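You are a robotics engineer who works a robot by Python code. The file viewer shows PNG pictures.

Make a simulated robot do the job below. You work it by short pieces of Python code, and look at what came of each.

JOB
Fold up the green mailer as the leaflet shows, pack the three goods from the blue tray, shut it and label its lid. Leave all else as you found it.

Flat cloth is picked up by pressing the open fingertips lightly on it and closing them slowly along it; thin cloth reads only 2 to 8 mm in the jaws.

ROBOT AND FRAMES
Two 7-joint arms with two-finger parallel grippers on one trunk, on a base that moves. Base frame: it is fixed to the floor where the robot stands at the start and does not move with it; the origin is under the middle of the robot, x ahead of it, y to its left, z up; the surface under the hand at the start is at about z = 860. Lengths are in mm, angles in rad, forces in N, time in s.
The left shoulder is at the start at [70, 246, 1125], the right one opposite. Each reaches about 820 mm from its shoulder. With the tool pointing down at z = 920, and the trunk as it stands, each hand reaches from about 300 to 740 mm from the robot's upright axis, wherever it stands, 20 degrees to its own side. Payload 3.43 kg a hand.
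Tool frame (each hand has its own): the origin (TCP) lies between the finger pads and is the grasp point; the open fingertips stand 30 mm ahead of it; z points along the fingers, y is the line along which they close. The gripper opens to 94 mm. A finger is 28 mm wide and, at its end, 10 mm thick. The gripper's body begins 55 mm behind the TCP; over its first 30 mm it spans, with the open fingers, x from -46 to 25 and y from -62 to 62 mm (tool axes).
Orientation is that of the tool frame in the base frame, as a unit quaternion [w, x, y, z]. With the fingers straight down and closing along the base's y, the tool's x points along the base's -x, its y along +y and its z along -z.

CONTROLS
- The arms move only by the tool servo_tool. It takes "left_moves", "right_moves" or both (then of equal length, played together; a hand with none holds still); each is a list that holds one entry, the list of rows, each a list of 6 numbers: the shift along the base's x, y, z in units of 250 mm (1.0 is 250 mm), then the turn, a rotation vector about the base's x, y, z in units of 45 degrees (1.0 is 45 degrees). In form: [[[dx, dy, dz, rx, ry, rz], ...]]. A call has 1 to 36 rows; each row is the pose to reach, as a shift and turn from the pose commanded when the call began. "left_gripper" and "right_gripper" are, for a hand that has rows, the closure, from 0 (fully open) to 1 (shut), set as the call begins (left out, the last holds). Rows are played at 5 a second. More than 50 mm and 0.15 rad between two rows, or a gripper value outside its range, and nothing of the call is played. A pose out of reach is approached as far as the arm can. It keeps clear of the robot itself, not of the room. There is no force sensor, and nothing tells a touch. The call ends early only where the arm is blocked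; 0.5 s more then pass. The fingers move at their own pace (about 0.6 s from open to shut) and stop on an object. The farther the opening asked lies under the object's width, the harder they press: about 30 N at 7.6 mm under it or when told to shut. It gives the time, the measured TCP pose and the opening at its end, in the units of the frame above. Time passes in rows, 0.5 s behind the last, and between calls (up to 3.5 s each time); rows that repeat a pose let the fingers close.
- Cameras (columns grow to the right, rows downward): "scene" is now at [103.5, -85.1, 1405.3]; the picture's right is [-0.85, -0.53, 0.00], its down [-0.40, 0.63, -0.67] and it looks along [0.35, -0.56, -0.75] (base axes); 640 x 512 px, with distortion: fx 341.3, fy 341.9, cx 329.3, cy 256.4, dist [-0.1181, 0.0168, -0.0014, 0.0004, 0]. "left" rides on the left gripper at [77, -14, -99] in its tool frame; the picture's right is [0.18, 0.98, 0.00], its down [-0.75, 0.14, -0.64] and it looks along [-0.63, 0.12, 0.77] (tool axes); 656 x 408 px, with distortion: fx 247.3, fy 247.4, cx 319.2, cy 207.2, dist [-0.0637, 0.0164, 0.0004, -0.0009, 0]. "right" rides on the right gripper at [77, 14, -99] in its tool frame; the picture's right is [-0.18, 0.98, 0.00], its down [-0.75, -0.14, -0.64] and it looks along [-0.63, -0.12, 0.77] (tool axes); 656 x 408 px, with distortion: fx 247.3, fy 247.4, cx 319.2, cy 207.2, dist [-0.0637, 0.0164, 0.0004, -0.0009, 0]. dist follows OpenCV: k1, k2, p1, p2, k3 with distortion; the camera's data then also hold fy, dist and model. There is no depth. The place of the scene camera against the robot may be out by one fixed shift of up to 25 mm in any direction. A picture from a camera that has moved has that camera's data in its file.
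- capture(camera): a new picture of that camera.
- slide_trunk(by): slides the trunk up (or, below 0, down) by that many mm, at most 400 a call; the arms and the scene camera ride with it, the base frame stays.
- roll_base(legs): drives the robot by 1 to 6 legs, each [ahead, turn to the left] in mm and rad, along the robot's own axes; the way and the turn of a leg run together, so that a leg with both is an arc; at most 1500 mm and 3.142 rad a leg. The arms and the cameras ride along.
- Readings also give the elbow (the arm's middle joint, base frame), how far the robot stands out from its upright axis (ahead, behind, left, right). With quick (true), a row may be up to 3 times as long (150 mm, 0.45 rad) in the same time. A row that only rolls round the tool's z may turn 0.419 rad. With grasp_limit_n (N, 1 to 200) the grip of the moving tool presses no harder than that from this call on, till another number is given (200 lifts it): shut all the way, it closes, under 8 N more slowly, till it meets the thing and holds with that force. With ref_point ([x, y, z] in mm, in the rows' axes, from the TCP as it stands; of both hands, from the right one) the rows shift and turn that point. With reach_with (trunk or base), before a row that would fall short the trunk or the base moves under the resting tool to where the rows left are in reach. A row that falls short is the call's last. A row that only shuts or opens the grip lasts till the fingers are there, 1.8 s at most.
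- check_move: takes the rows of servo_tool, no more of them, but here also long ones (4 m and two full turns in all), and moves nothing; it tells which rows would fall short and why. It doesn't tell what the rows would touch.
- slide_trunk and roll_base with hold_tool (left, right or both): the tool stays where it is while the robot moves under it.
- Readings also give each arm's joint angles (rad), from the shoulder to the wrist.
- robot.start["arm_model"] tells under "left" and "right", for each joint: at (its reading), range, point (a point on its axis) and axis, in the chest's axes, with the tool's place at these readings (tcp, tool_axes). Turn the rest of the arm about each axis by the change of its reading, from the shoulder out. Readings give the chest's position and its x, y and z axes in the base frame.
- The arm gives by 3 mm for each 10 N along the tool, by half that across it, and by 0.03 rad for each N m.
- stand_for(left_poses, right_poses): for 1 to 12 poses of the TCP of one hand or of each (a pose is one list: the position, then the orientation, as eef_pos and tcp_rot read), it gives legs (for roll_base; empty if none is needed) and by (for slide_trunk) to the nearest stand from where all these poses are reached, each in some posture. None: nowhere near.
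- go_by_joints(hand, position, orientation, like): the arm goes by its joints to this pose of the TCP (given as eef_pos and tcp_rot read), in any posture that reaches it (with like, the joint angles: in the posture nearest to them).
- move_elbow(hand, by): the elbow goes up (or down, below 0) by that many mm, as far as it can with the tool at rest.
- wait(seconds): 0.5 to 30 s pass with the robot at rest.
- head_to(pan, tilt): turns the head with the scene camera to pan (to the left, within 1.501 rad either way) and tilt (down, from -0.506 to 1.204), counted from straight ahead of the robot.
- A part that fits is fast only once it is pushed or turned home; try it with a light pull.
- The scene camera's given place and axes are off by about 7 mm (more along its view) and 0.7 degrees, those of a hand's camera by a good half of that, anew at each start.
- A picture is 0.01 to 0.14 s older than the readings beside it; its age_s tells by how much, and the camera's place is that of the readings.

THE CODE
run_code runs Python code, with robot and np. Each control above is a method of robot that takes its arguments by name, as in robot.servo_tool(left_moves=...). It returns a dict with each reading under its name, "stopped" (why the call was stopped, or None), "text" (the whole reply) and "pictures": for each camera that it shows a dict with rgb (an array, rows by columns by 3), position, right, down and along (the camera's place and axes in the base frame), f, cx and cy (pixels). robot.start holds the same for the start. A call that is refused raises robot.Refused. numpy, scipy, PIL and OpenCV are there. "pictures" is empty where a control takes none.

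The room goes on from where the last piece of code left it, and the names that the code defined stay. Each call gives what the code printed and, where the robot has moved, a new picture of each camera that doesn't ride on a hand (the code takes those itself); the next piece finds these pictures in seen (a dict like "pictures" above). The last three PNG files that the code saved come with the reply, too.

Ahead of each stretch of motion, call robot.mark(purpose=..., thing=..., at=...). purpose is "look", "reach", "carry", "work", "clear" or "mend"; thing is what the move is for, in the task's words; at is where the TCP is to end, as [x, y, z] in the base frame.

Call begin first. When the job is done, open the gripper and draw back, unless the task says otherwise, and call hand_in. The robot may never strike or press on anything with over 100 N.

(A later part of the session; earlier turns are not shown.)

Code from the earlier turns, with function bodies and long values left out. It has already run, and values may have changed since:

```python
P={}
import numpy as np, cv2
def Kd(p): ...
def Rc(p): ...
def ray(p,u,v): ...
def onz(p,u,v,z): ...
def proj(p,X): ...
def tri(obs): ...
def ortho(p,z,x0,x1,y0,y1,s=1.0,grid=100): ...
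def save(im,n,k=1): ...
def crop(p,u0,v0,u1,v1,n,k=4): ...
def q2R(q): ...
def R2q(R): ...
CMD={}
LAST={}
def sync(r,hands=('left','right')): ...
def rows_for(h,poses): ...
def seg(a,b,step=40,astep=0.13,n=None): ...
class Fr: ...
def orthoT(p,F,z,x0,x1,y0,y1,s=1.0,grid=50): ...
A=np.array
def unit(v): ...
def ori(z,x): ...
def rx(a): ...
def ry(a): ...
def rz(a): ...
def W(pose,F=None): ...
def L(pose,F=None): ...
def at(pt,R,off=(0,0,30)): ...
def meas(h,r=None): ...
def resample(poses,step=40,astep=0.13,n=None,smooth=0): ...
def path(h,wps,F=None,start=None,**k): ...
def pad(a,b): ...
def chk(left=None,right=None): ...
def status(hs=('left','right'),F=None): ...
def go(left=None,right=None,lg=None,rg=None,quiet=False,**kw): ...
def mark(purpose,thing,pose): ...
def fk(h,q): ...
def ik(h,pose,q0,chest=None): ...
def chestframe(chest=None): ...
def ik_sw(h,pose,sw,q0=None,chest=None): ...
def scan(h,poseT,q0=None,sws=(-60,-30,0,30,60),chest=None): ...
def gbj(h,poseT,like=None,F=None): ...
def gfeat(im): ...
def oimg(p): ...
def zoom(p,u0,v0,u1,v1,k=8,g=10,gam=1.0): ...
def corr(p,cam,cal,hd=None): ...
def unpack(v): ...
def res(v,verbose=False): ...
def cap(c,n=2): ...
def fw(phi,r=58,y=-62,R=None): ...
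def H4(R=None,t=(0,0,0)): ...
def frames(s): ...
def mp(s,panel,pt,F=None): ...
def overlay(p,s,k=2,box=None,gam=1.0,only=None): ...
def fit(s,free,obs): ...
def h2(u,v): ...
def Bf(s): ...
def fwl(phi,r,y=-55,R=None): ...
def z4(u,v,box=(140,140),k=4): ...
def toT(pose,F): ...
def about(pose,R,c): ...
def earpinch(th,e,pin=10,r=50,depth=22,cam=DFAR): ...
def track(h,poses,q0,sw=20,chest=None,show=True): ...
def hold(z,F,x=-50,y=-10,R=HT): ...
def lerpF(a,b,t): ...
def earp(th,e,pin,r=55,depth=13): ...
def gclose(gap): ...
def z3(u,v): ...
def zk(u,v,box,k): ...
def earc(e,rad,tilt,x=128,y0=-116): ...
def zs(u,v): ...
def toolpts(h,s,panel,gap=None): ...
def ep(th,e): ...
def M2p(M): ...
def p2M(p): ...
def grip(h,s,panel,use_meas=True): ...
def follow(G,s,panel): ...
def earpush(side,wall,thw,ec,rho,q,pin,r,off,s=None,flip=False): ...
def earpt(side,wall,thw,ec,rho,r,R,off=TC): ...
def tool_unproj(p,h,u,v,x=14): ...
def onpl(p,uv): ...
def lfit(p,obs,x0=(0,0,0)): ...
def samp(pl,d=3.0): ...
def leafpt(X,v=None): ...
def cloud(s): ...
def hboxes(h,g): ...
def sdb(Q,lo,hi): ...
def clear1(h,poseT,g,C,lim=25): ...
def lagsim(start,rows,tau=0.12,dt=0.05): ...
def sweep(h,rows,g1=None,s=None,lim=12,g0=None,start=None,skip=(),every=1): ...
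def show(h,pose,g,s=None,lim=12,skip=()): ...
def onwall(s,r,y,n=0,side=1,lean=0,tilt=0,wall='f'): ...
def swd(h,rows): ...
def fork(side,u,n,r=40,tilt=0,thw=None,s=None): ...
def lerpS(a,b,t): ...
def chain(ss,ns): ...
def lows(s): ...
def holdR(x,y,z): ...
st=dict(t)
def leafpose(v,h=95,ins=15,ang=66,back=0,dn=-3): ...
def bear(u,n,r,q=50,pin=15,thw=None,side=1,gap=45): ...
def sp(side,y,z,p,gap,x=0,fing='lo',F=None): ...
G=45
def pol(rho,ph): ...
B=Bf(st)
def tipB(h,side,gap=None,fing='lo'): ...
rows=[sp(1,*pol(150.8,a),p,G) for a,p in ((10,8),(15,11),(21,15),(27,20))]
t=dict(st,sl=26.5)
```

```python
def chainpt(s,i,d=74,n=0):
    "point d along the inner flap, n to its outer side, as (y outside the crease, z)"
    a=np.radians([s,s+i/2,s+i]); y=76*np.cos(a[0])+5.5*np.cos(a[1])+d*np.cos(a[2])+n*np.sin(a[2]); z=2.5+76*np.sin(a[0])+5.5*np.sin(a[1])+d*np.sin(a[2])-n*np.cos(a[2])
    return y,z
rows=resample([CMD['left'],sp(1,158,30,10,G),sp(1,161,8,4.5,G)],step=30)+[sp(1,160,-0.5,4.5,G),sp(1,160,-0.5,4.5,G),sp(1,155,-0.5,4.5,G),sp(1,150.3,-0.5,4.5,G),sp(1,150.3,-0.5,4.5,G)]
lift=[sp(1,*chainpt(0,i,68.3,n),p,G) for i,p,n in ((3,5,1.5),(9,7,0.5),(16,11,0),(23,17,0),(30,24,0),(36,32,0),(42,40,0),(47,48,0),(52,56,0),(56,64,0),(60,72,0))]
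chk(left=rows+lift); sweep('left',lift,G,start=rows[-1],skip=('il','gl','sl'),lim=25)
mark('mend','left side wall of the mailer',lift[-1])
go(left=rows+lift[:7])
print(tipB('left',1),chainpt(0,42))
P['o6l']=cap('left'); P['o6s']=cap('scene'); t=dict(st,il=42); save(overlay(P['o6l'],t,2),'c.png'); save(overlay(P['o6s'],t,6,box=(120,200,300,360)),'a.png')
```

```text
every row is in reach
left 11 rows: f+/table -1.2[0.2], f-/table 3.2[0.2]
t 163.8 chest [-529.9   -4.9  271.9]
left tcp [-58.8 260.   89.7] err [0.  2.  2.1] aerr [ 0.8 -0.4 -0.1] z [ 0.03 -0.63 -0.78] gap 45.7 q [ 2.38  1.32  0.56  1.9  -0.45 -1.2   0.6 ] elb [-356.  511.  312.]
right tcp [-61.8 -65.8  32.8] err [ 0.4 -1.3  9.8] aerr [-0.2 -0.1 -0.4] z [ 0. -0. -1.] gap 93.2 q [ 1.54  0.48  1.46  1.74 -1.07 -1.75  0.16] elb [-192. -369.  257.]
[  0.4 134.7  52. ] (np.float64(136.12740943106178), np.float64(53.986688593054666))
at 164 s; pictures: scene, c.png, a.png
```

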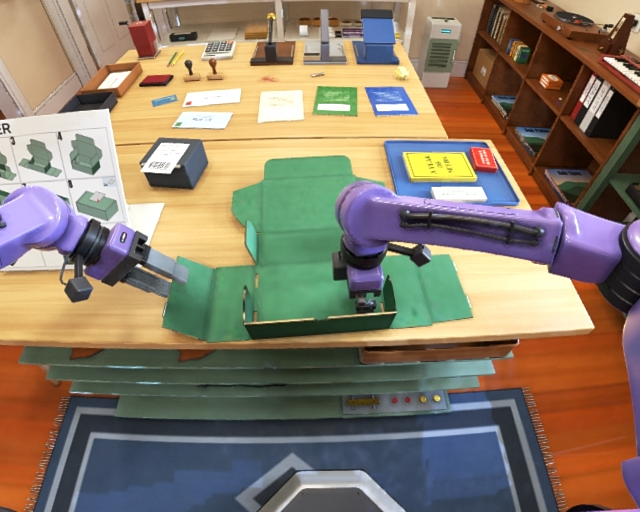

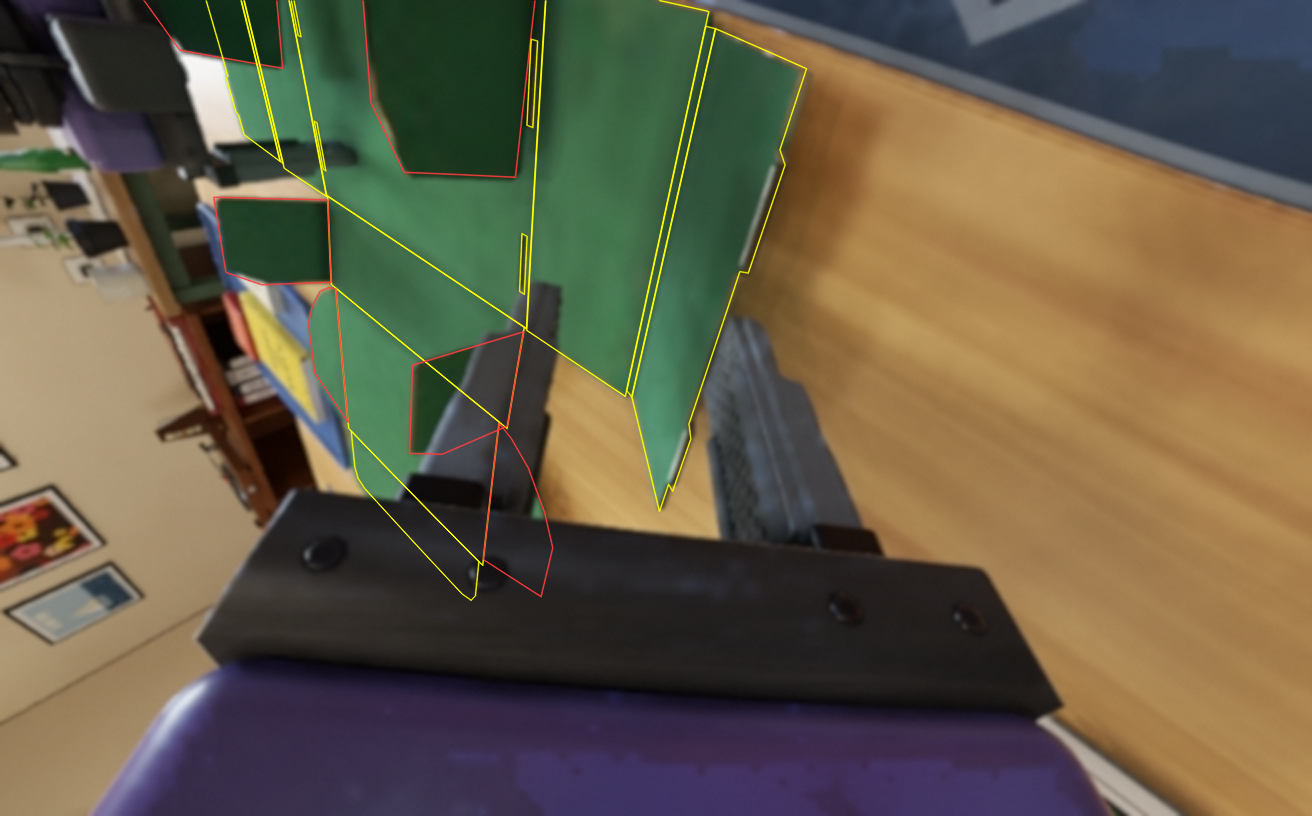

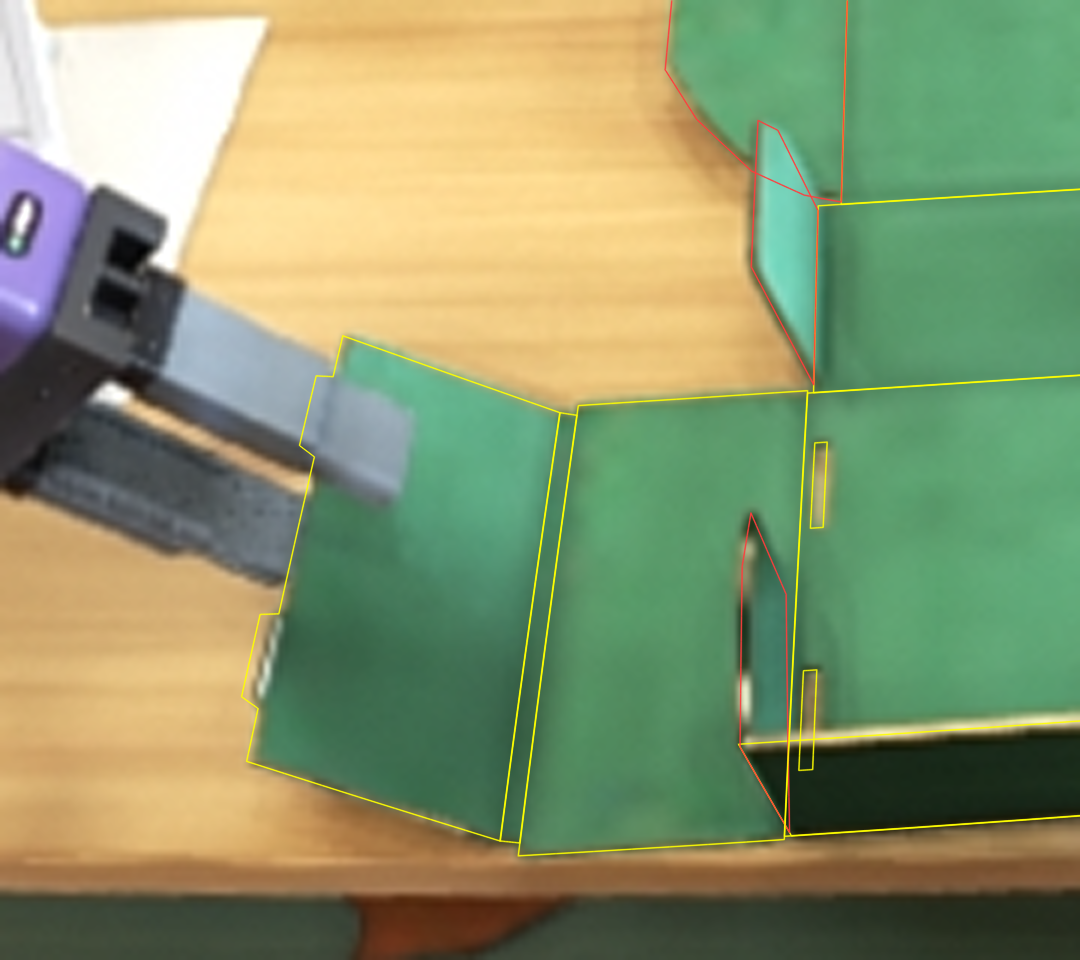

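```python
lift2=[sp(1,*chainpt(0,i,d,0),p,G) for i,p,d in ((47,48,68),(52,56,67.5),(56,64,66.5),(60,72,65),(63,75,63))]
mark('work','left side wall of the mailer',lift2[-1])
go(left=lift2)
print(tipB('left',1),chainpt(0,63))
P['o7l']=cap('left'); P['o7s']=cap('scene'); t=dict(st,il=63); save(overlay(P['o7l'],t,2),'c.png'); save(overlay(P['o7s'],t,6,box=(120,200,300,360)),'a.png')
```

```text
t 165.2 chest [-527.1   -5.7  272.6]
left tcp [-58.8 256.   91.2] err [-0.  -0.5  0.2] aerr [ 0.1 -0.4  0.1] z [ 0.05 -0.96 -0.26] gap 44.9 q [ 2.05  1.36  0.65  1.73  0.31 -1.3  -0.03] elb [-358.  515.  281.]
right tcp [-61.7 -65.9  32.8] err [ 0.5 -1.4  9.8] aerr [-0.1 -0.1 -0.4] z [ 0. -0. -1.] gap 93.2 q [ 1.54  0.48  1.46  1.74 -1.07 -1.75  0.16] elb [-196. -371.  255.]
[  0.2 108.8  61.7] (np.float64(114.28481788467397), np.float64(71.30822489587693))
at 165 s; pictures: scene, c.png, a.png
```

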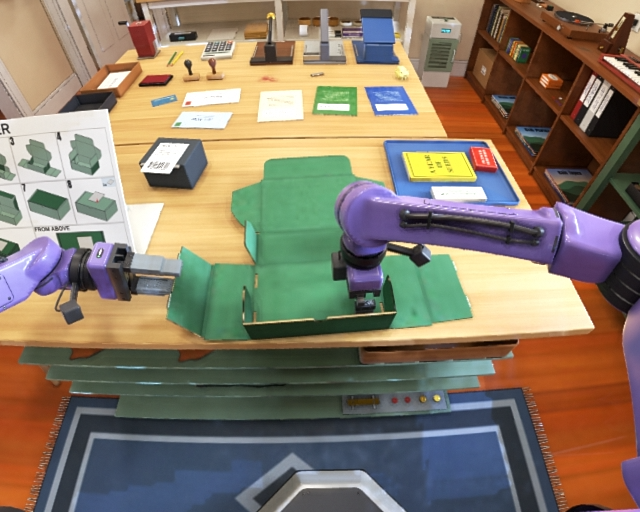

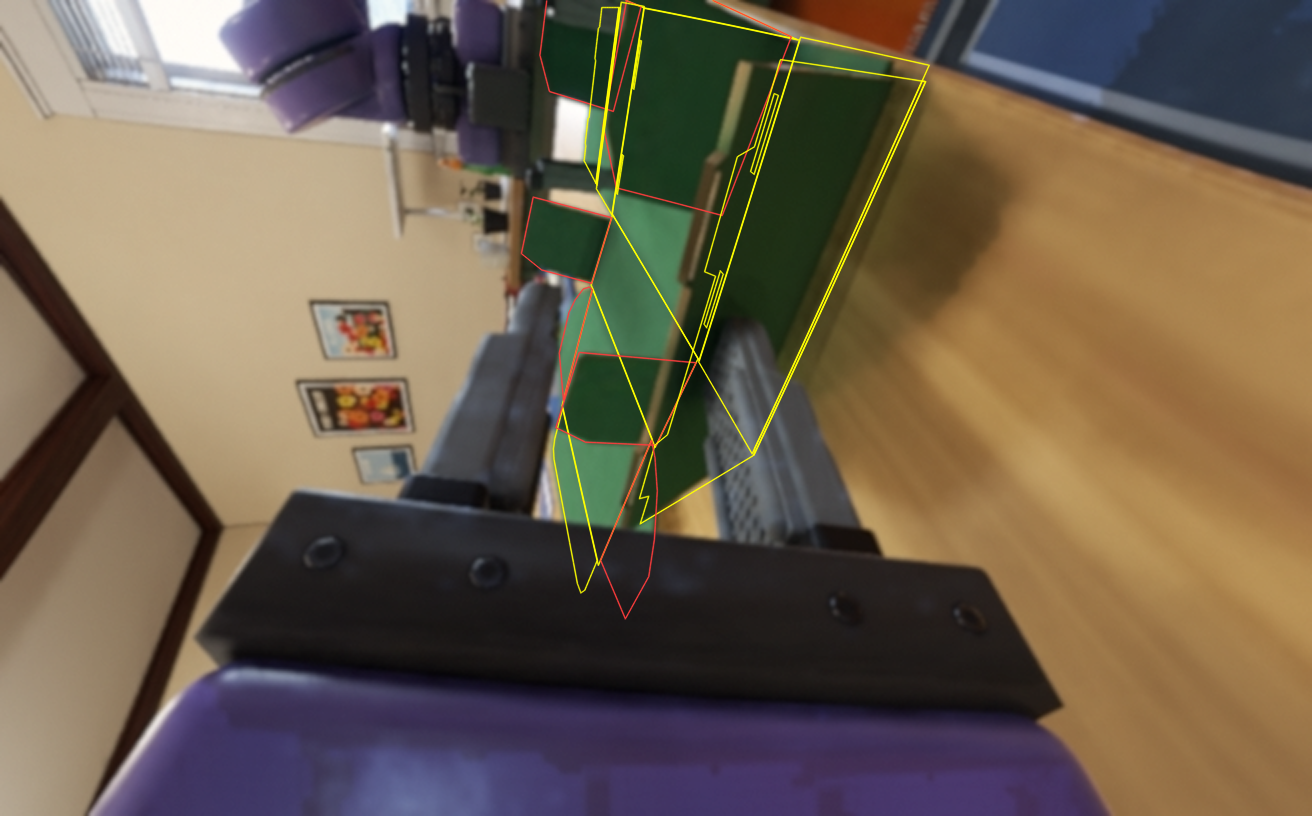

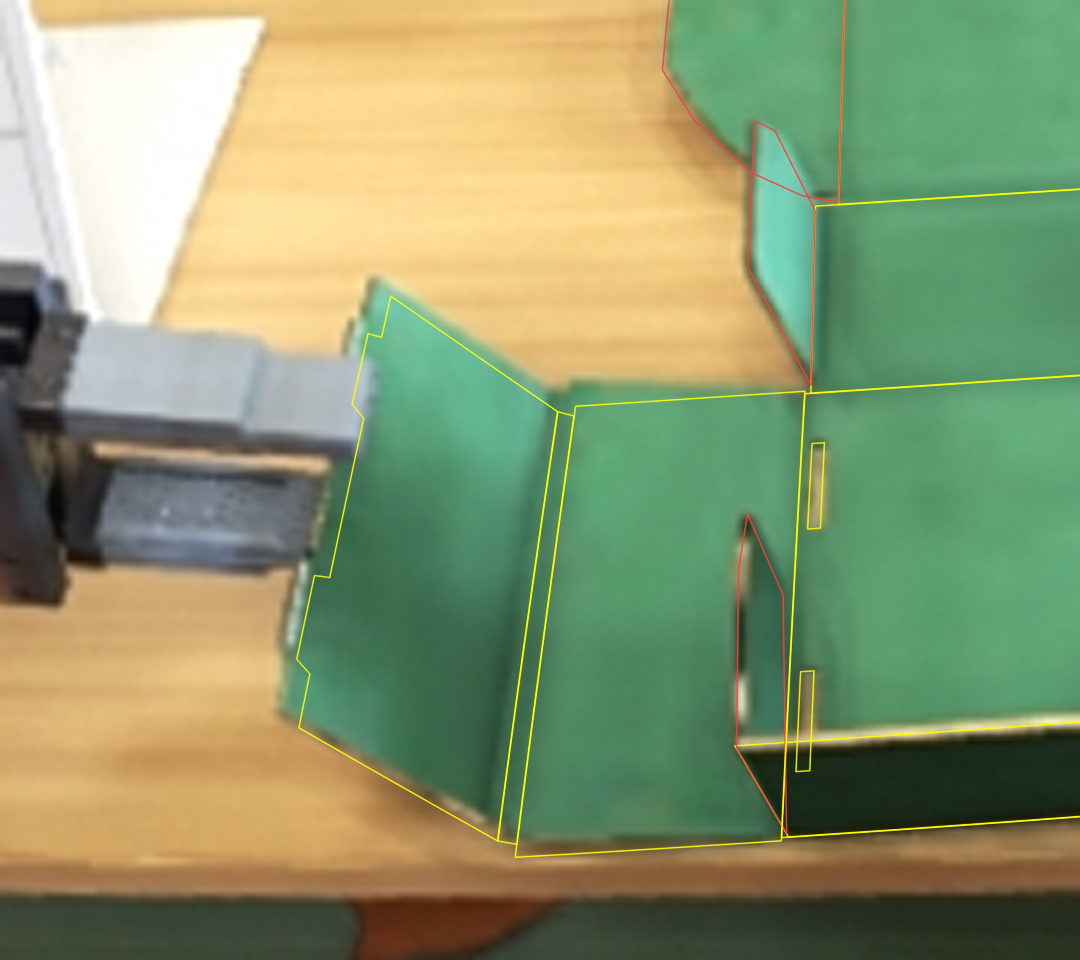

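```python
way=[(18,54,72),(30,55,67),(41,58,60),(51,63,52),(60,70,44),(68,78,35),(74,87,27),(77,96,21)]
up=[sp(1,*chainpt(s,i,55,1.5),p,G) for s,i,p in way]
up=resample([CMD['left']]+up,step=22,astep=0.14)
sweep('left',up,G,skip=('il','gl','sl'),lim=25); chk(left=up)
t=dict(st,sl=77,il=96); C=cloud(t)
from scipy.spatial import cKDTree
def pdist(t,a,b):
    C=cloud(t); return {k:round(float(cKDTree(np.vstack([C[x] for x in a])).query(C[k])[0].min()),1) for k in b}
print(pdist(t,['il','gl'],['efl','ebl','f']))
go(left=up)
P['o8l']=cap('left'); P['o8s']=cap('scene'); save(overlay(P['o8l'],t,2),'c.png'); save(overlay(P['o8s'],t,6,box=(160,200,340,360)),'a.png')
```

```text
left 10 rows: clear
every row is in reach
{'efl': 5.5, 'ebl': 5.6, 'f': 14.7}
t 167.8 chest [-527.4   -6.   272.8]
left tcp [-50.3  72.7 125.6] err [-0.2 -0.8  0.3] aerr [ 0.  -0.4  0.3] z [ 0.03 -0.36 -0.93] gap 45.1 q [ 2.45  0.49  0.62  1.92 -0.35 -0.87  0.95] elb [-253.  354.  455.]
right tcp [-61.7 -65.9  32.8] err [ 0.5 -1.4  9.8] aerr [ 0.  -0.2 -0.3] z [ 0.  0. -1.] gap 93.2 q [ 1.54  0.48  1.46  1.74 -1.07 -1.75  0.16] elb [-196. -371.  255.]
at 168 s; pictures: scene, c.png, a.png
```

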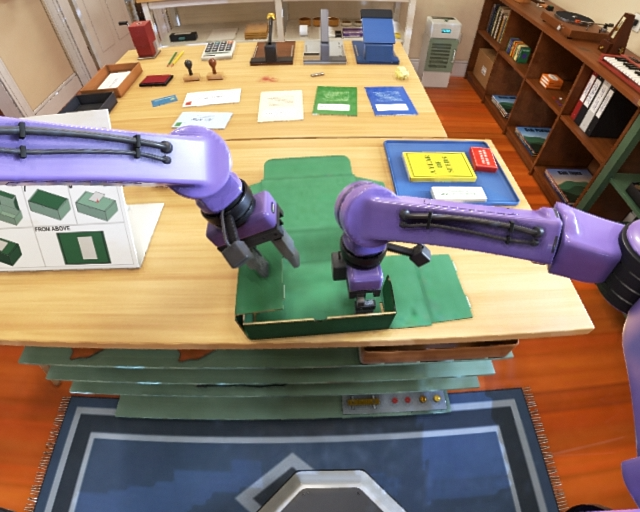

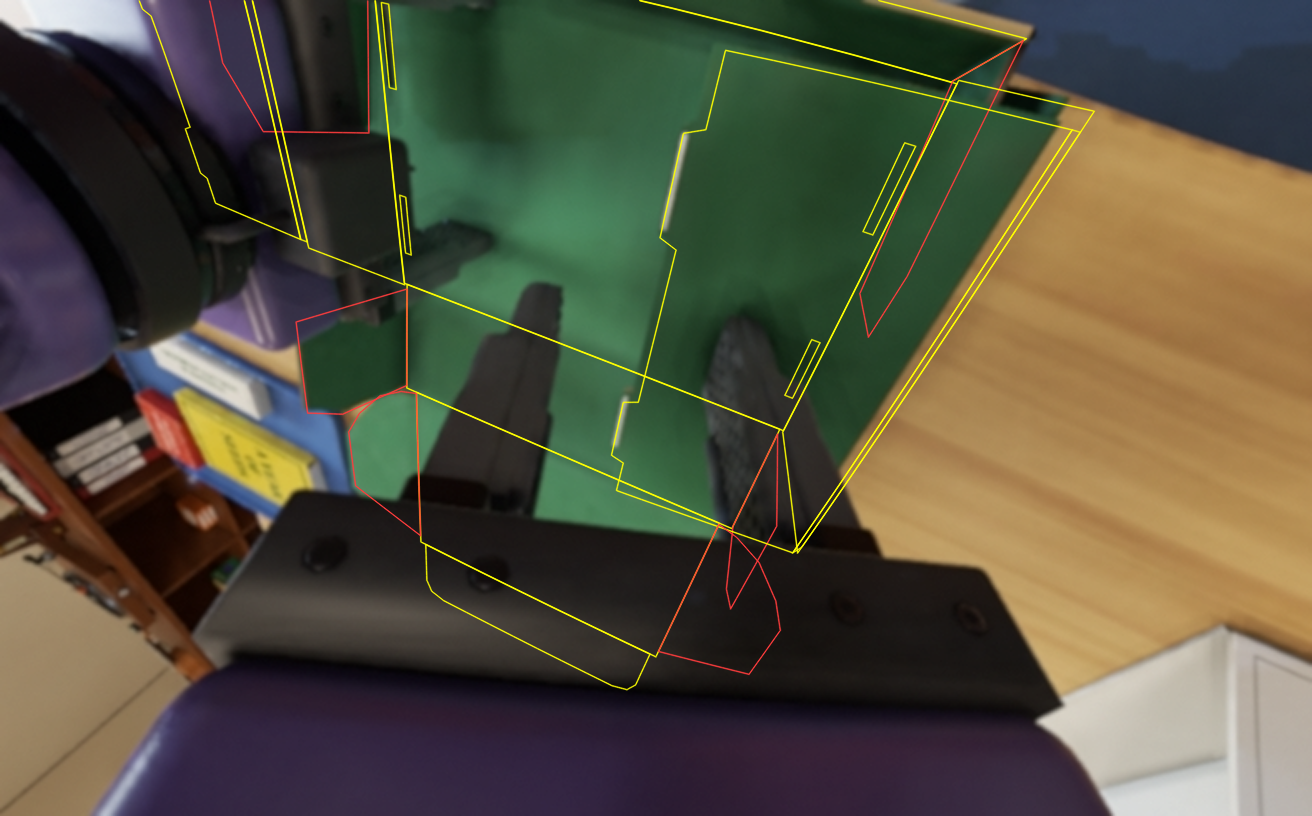

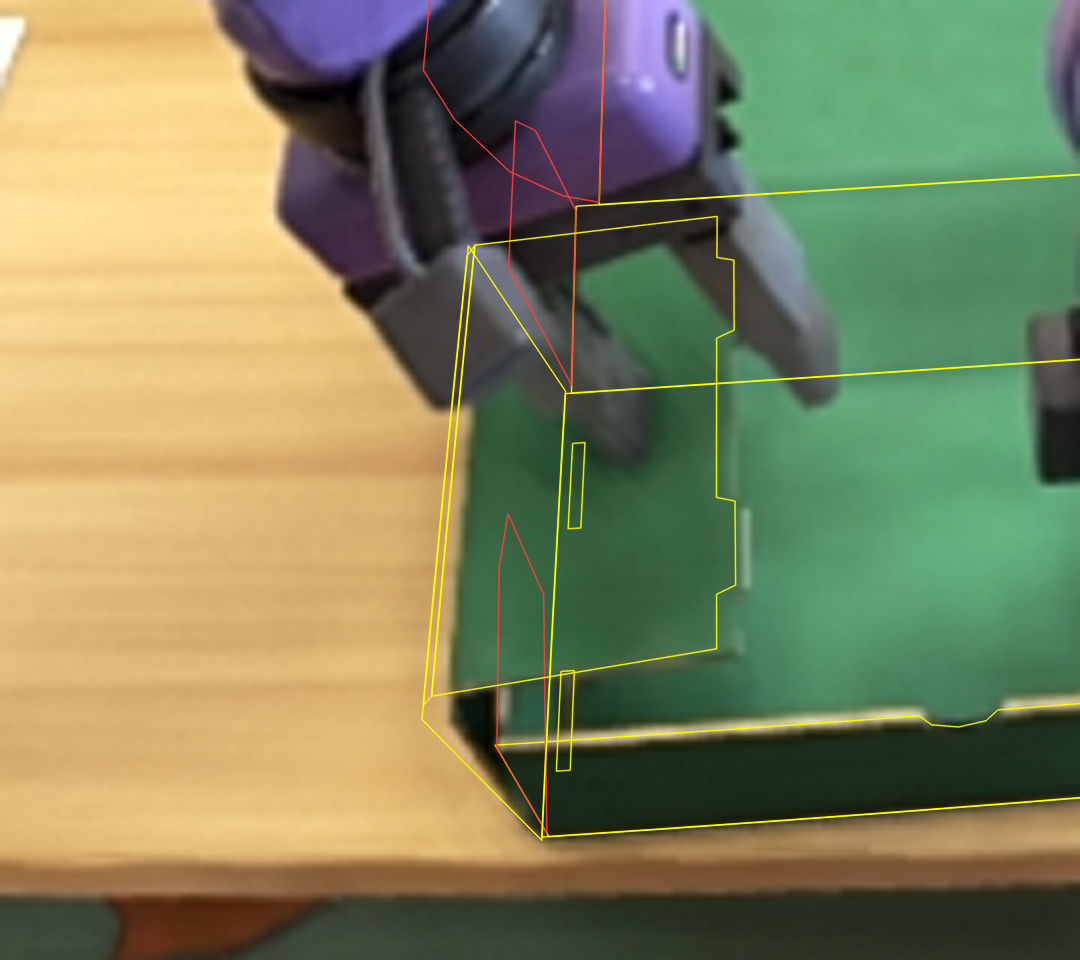

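```python
way=[(74,84,29),(64,70,41),(54,57,52),(44,45,61),(35,35,68),(29,28,72)]
dn=resample([CMD['left']]+[sp(1,*chainpt(s,i,52,2.5),p,G) for s,i,p in way],step=28,astep=0.145)
mark('work','left side wall of the mailer',dn[-1])
go(left=dn)
t=dict(st,sl=36,il=35)
P['o9l']=cap('left'); P['o9s']=cap('scene'); save(overlay(P['o9l'],t,2),'c.png'); save(overlay(P['o9s'],t,6,box=(130,200,310,360)),'a.png')
```

```text
t 170.7 chest [-528.4   -6.2  273.6]
left tcp [-55.5 245.8 117.7] err [ 2.8 -0.7  1.7] aerr [-0.4 -0.3  0.3] z [ 0.05 -0.95 -0.3 ] gap 45.2 q [ 2.14  1.38  0.66  1.78  0.22 -1.25  0.09] elb [-365.  515.  288.]
right tcp [-61.8 -65.8  32.8] err [ 0.4 -1.3  9.8] aerr [ 0.  -0.2 -0.3] z [ 0.  0. -1.] gap 93.2 q [ 1.54  0.48  1.46  1.74 -1.08 -1.75  0.16] elb [-195. -373.  258.]
at 171 s; pictures: scene, c.png, a.png
```

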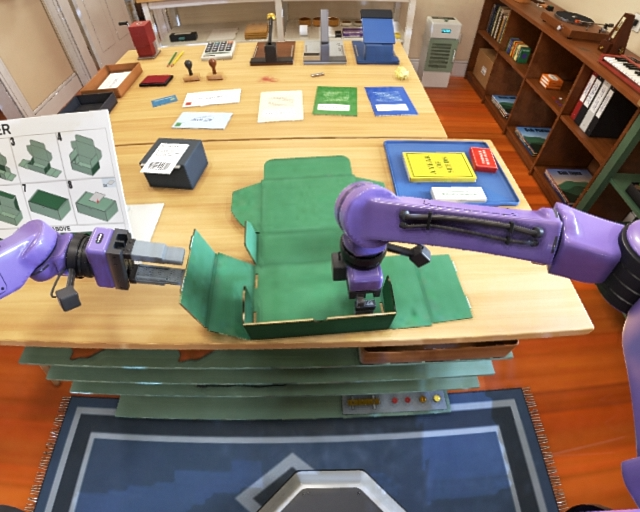

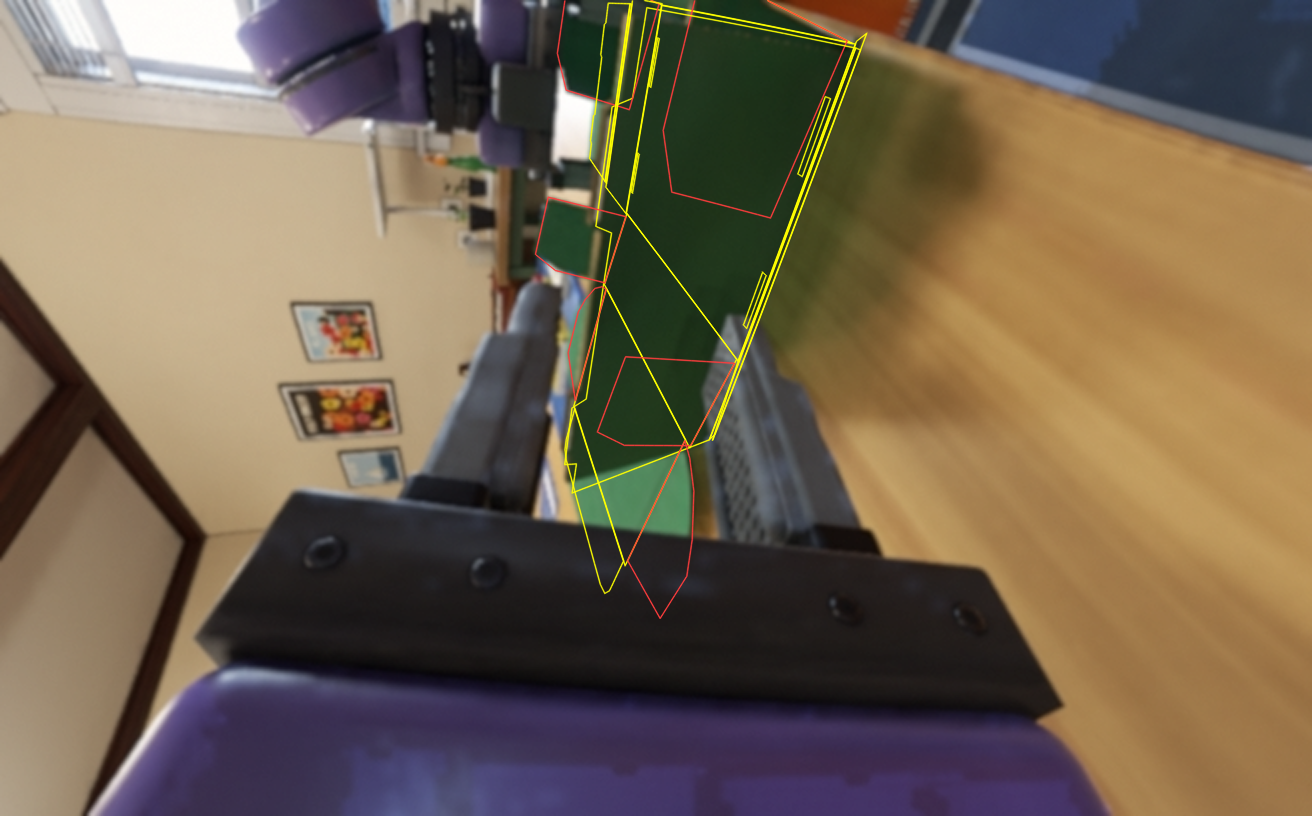

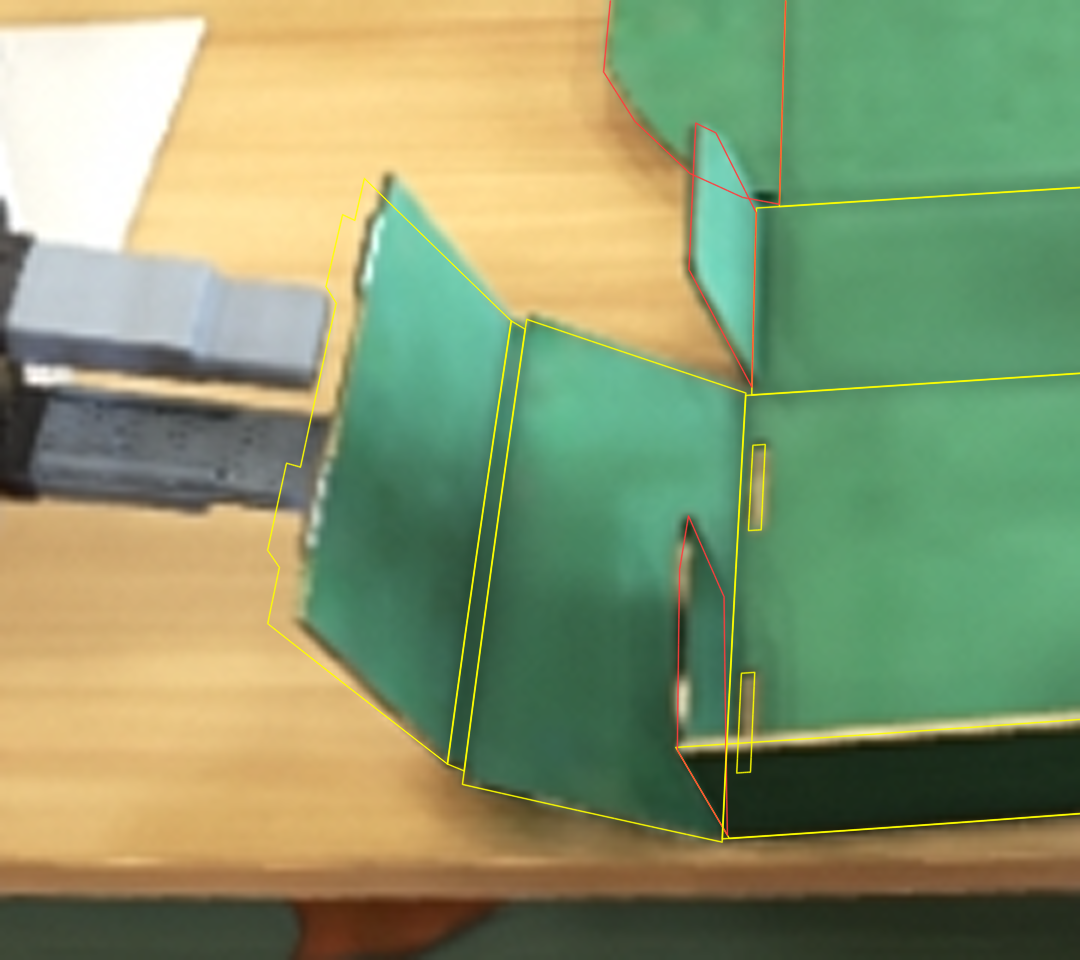

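```python
P['o9r']=cap('right'); r_=P['o9r']; s_=P['o9s']; l_=P['o9l']
bx6=(130,200,310,360)
obs=[(s_,'il',(-73,74),zk(301,620,bx6,6)),(s_,'il',(73,74),zk(389,174,bx6,6)),(s_,'sl',(-80,76),zk(465,782,bx6,6)),(s_,'sl',(80,76),zk(529,316,bx6,6)),(s_,'base',(42,113.7),zk(761,487,bx6,6)),(s_,'f',(-74,117),zk(682,748,bx6,6))]
save(overlay(r_,st,2),'a.png')
st=fit(dict(st,sl=36,il=39),['sl','il'],obs)
def earpinch(s,al,r=48,u=44,back=0,side=-1,pan='ebr'):
    a=np.radians(al); d=A([np.sin(a),side*np.cos(a),0]); x=A([np.cos(a),-side*np.sin(a),0])
    return W(M2p(frames(s)[pan]@p2M((A([r,side*u,0])+d*back,ori(-d,x)))))
for al,e in ((24,55),(24,60),(27,62)):
    g1=earpinch(st,al); g0=earpinch(st,al,back=68)
    c=CMD['right']; m=meas('right'); u1=(m[0]+[0,0,22],m[1]); u2=(m[0]+[0,0,92],m[1])
    app=[u1]+resample([u1,u2,g0],step=38,astep=0.145)+resample([g0,g1],step=25)
    SS=chain([st,dict(st,b=45,ebr=86),dict(st,b=70,ebr=e+6),dict(st,b=89,ebr=e)],[5,5,4])
    rs=[earpinch(s,al) for s in SS]
    print(al,e,swd('right',app),swd('right',rs)); chk(right=app+rs)
    for s,p in list(zip(SS,rs))[7::2]: show('right',p,7,s,lim=20,skip=('ebr',))
```

```text
{'sl': 36.0, 'il': 41.5} res [-0.5 -0.7  0.3 -0.7 -0.5  0.3 -0.5  0.5 -0.8 -0.1 -1.1 -0.2]
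24 55 [437, 436, 440, 453, 467, 482, 498, 515, 532, 549, 567, 585, 602, 620, 613, 608, 603] [572, 541, 509, 478, 448, 425, 406, 391, 380, 373, 364, 358, 353, 351]
every row is in reach
f-/b 12.3, f+/b 12.3, body/efr 17.9
body/efr -0.9, f+/b 12.3, f-/b 12.3
body/efr 0.2, f+/b 12.3, f-/b 12.3
body/efr 1.1, f+/b 12.3, f-/b 12.3
24 60 [437, 436, 440, 453, 467, 482, 498, 515, 532, 549, 567, 585, 602, 620, 613, 608, 603] [572, 541, 509, 478, 448, 426, 406, 389, 376, 366, 356, 349, 344, 342]
every row is in reach
f-/b 12.3, f+/b 12.3, body/efr 17.7
body/efr -1.7, f+/b 12.3, f-/b 12.3
body/efr -7.3, f+/b 12.3, f-/b 12.3
body/efr -6.0, f+/b 12.3, f-/b 12.3
27 62 [437, 436, 440, 454, 469, 485, 502, 520, 539, 557, 576, 595, 614, 632, 625, 618, 612] [582, 551, 519, 488, 457, 435, 414, 396, 381, 369, 358, 349, 343, 339]
right hand would fall short: row 14, 15, 17, 18, 19, 20, 21, 22, 23, 24, 25, 26, 27, 28, 29, 30, 31 (row 14: the arm is stretched; short by 11.0 mm and 0.105 rad; another posture of the arm reaches the last pose; with reach_with the robot looks for a place from which the rows are in reach)
f+/b 12.3, f-/b 12.3
body/efr 1.2, f+/b 12.3, f-/b 12.3
body/efr -10.0, f+/b 12.3, f-/b 12.3
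body/efr -8.9, f+/b 12.3, f-/b 12.3, body/f 16.2
at 171 s; pictures: scene, a.png
```

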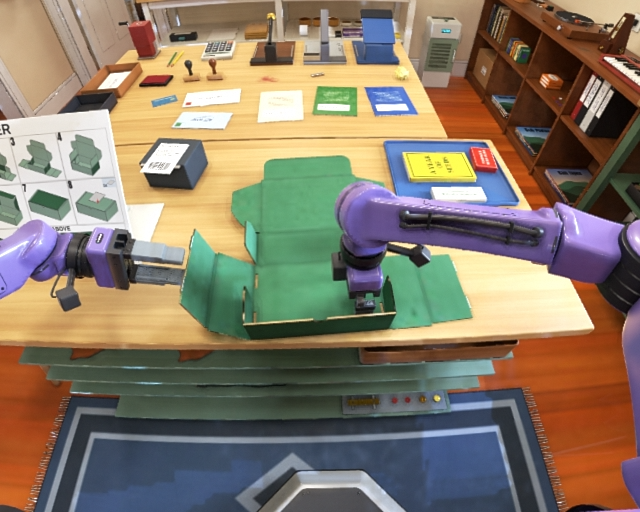

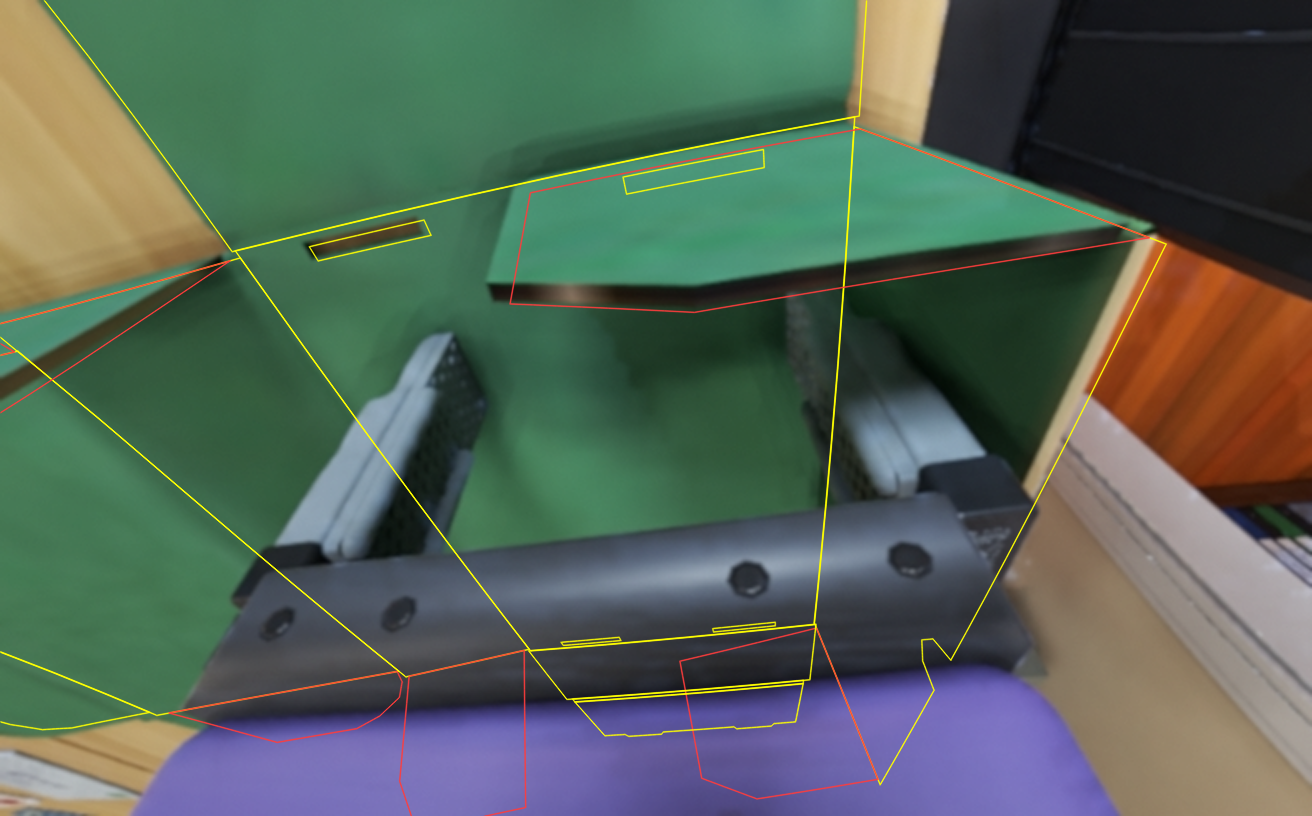

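```python
AL=23
g1=earpinch(st,AL); g0=earpinch(st,AL,back=70)
m=meas('right'); u1=(m[0]+[0,0,22],m[1]); u2=(m[0]+[0,0,104],m[1])
app=[u1]+resample([u1,u2],step=40)+resample([u2,g0],step=38,astep=0.145)
sweep('right',app,94,lim=25); chk(right=app)
G2=48
L0=sp(1,*chainpt(36,41,36,7),74,G2,fing='up',x=8)
rl=resample([CMD['left'],L0],step=15)
sweep('left',rl,G2,lim=25)
mark('reach','right back ear of the mailer',g1)
go(left=rl,right=app,lg=gclose(G2))
P['p1r']=cap('right'); P['p1s']=cap('scene'); P['p1l']=cap('left'); save(overlay(P['p1r'],st,2),'a.png'); save(overlay(P['p1s'],st,3,box=(120,80,520,400)),'b.png')
```

```text
right 16 rows: f+/table -6.1[0.2], f-/table -6.1[0.2], f-/base -5.0[0.2], f+/base -4.6[0.5], f+/f 2.3[0.5], body/f 8.1[0.2], body/efr 23.3[0.2]
every row is in reach
left 4 rows: f-/il 1.8[2.5]
t 175.2 chest [-524.7   -5.3  271.8]
left tcp [-48.9 237.   71.7] err [ 1.  -2.3  1.2] aerr [ 0.1 -0.2  0.2] z [ 0.05 -0.96 -0.28] gap 48.3 q [ 1.95  1.29  0.7   1.72  0.34 -1.23 -0.1 ] elb [-338.  507.  278.]
right tcp [  97.7 -109.1  121.5] err [ 1.7 -0.6  0.6] aerr [ 0.  -0.1 -0.1] z [-0.25  0.02 -0.97] gap 93.8 q [ 1.58 -0.11  1.84  0.3  -0.79 -2.42 -1.89] elb [-177. -204.  279.]
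at 175 s; pictures: scene, a.png, b.png
```

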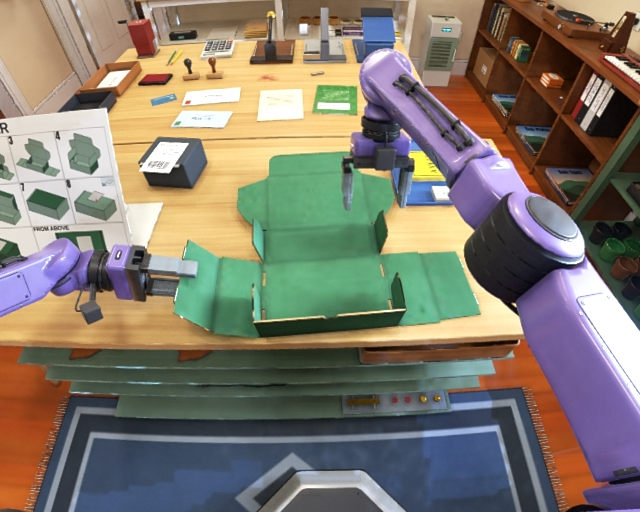

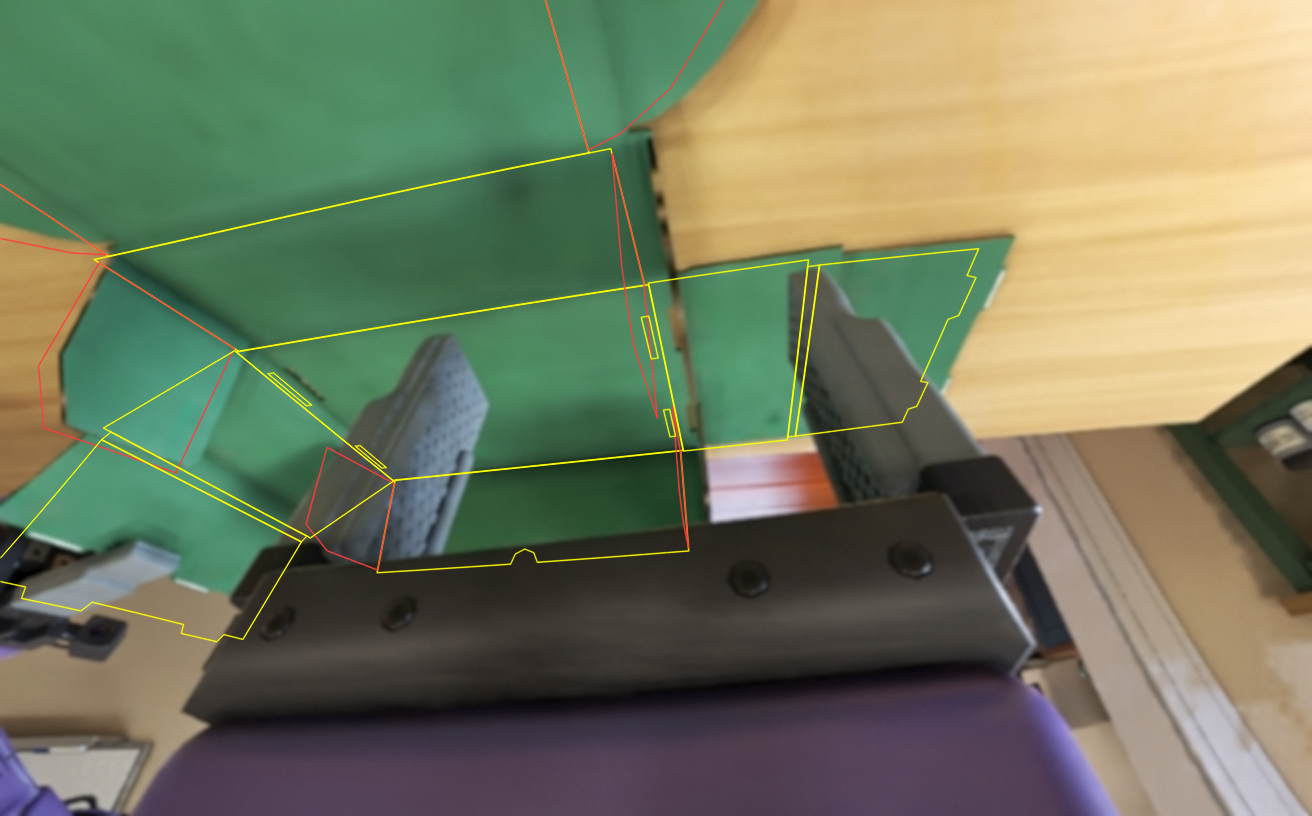

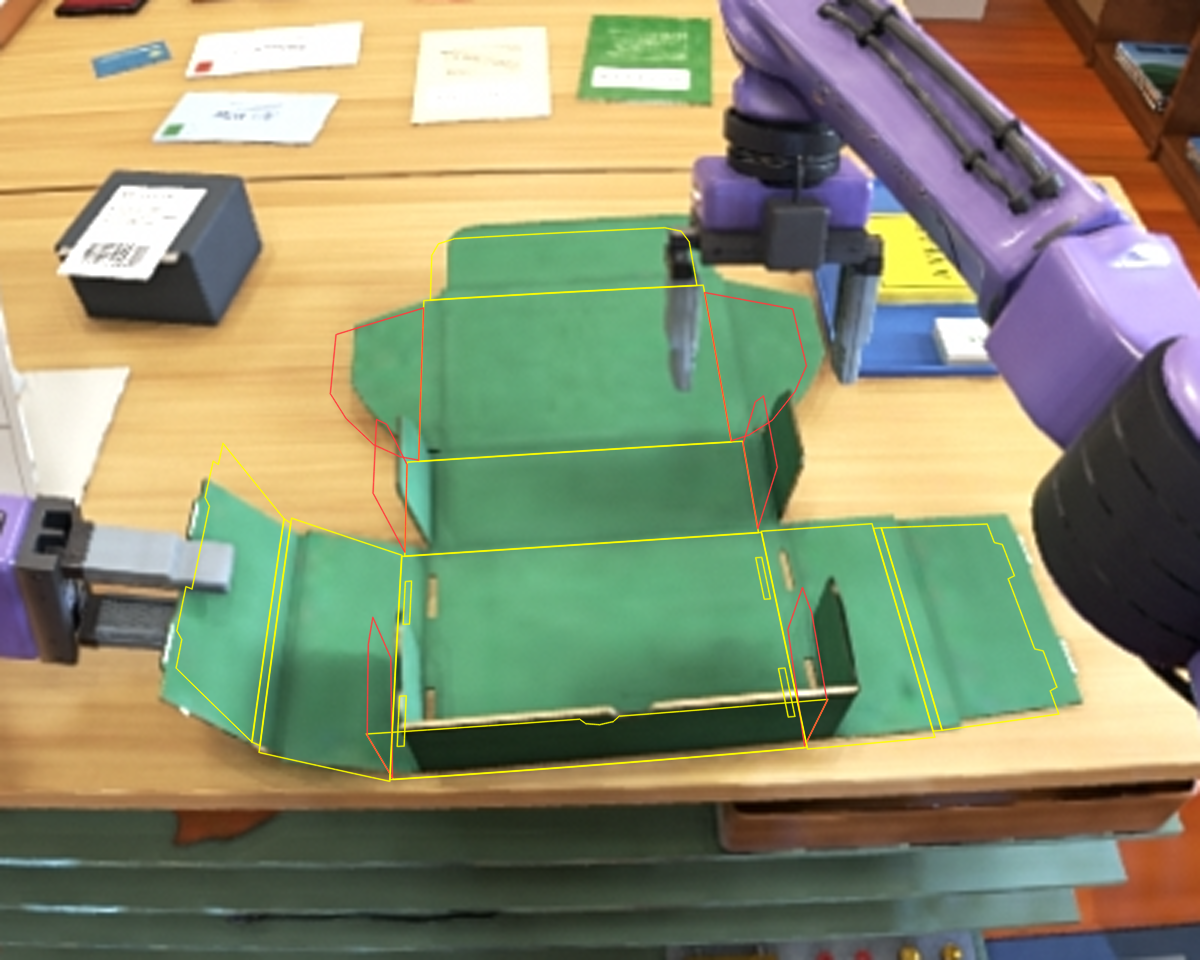

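```python
r_=P['p1r']; s_=P['p1s']; l_=P['p1l']
obs=[(s_,'il',(-73,74),zs(161,699)),(s_,'il',(73,74),zs(204,479)),(s_,'sl',(80,76),zs(305,531)),(s_,'base',(42,113.7),zs(432,595)),(s_,'base',(42,-113.7),zs(786,568)),(s_,'f',(-74,117),zs(403,724)),(s_,'f',(-74,-117),zs(857,688)),
(s_,'ir',(73,-74),zs(1006,515)),(s_,'ir',(-73,-74),zs(1081,703)),(s_,'base',(-79,119),zs(420,771)),(s_,'base',(-79,-119),zs(832,738)),(s_,'ebr',(57,-74),zs(789,390)),
(r_,'ir',(73,-74),h2(1014,236)),(r_,'sr',(80,-76),h2(842,245)),(r_,'b',(74,-117),h2(651,129)),(r_,'base',(79,-119),h2(679,272)),(r_,'b',(74,117),h2(110,247)),(r_,'ebl',(57,74),h2(64,428)),(s_,'lid',(154,109),zs(445,292))]
t=fit(dict(st,y=-10,x=-41,sl=20,il=25),['x','y','yaw','z','roll','pitch','sl','il','sr','b','lid','ebr','ebl','f'],obs)
save(overlay(r_,t,2),'a.png'); save(overlay(s_,t,3,box=(120,80,520,400)),'b.png'); save(overlay(l_,t,2),'c.png')
show('left',meas('left'),48,t,lim=20)
```

```text
{'x': -42.0, 'y': -10.4, 'yaw': 2.9, 'z': -0.2, 'roll': 0.4, 'pitch': -0.4, 'sl': 17.6, 'il': 39.4, 'sr': 0.6, 'b': 9.4, 'lid': -3.1, 'ebr': 87.4, 'ebl': 84.4, 'f': 83.7} res [-0.4 -0.2  0.2 -0.3  0.6  0.6 -0.1 -0.2 -0.3  0.9 -1.2 -0.3 -0.2  0.3
  0.   0.5 -0.4  0.6 -0.6  0.  -0.   0.3  0.   0.2  1.5 -0.9  0.7  0.3
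  0.   0.3  0.  -0.3 -0.4  1.7 -0.1 -1.4 -0.8  0.1]
f-/il 0.7
at 175 s; pictures: a.png, b.png, c.png
```

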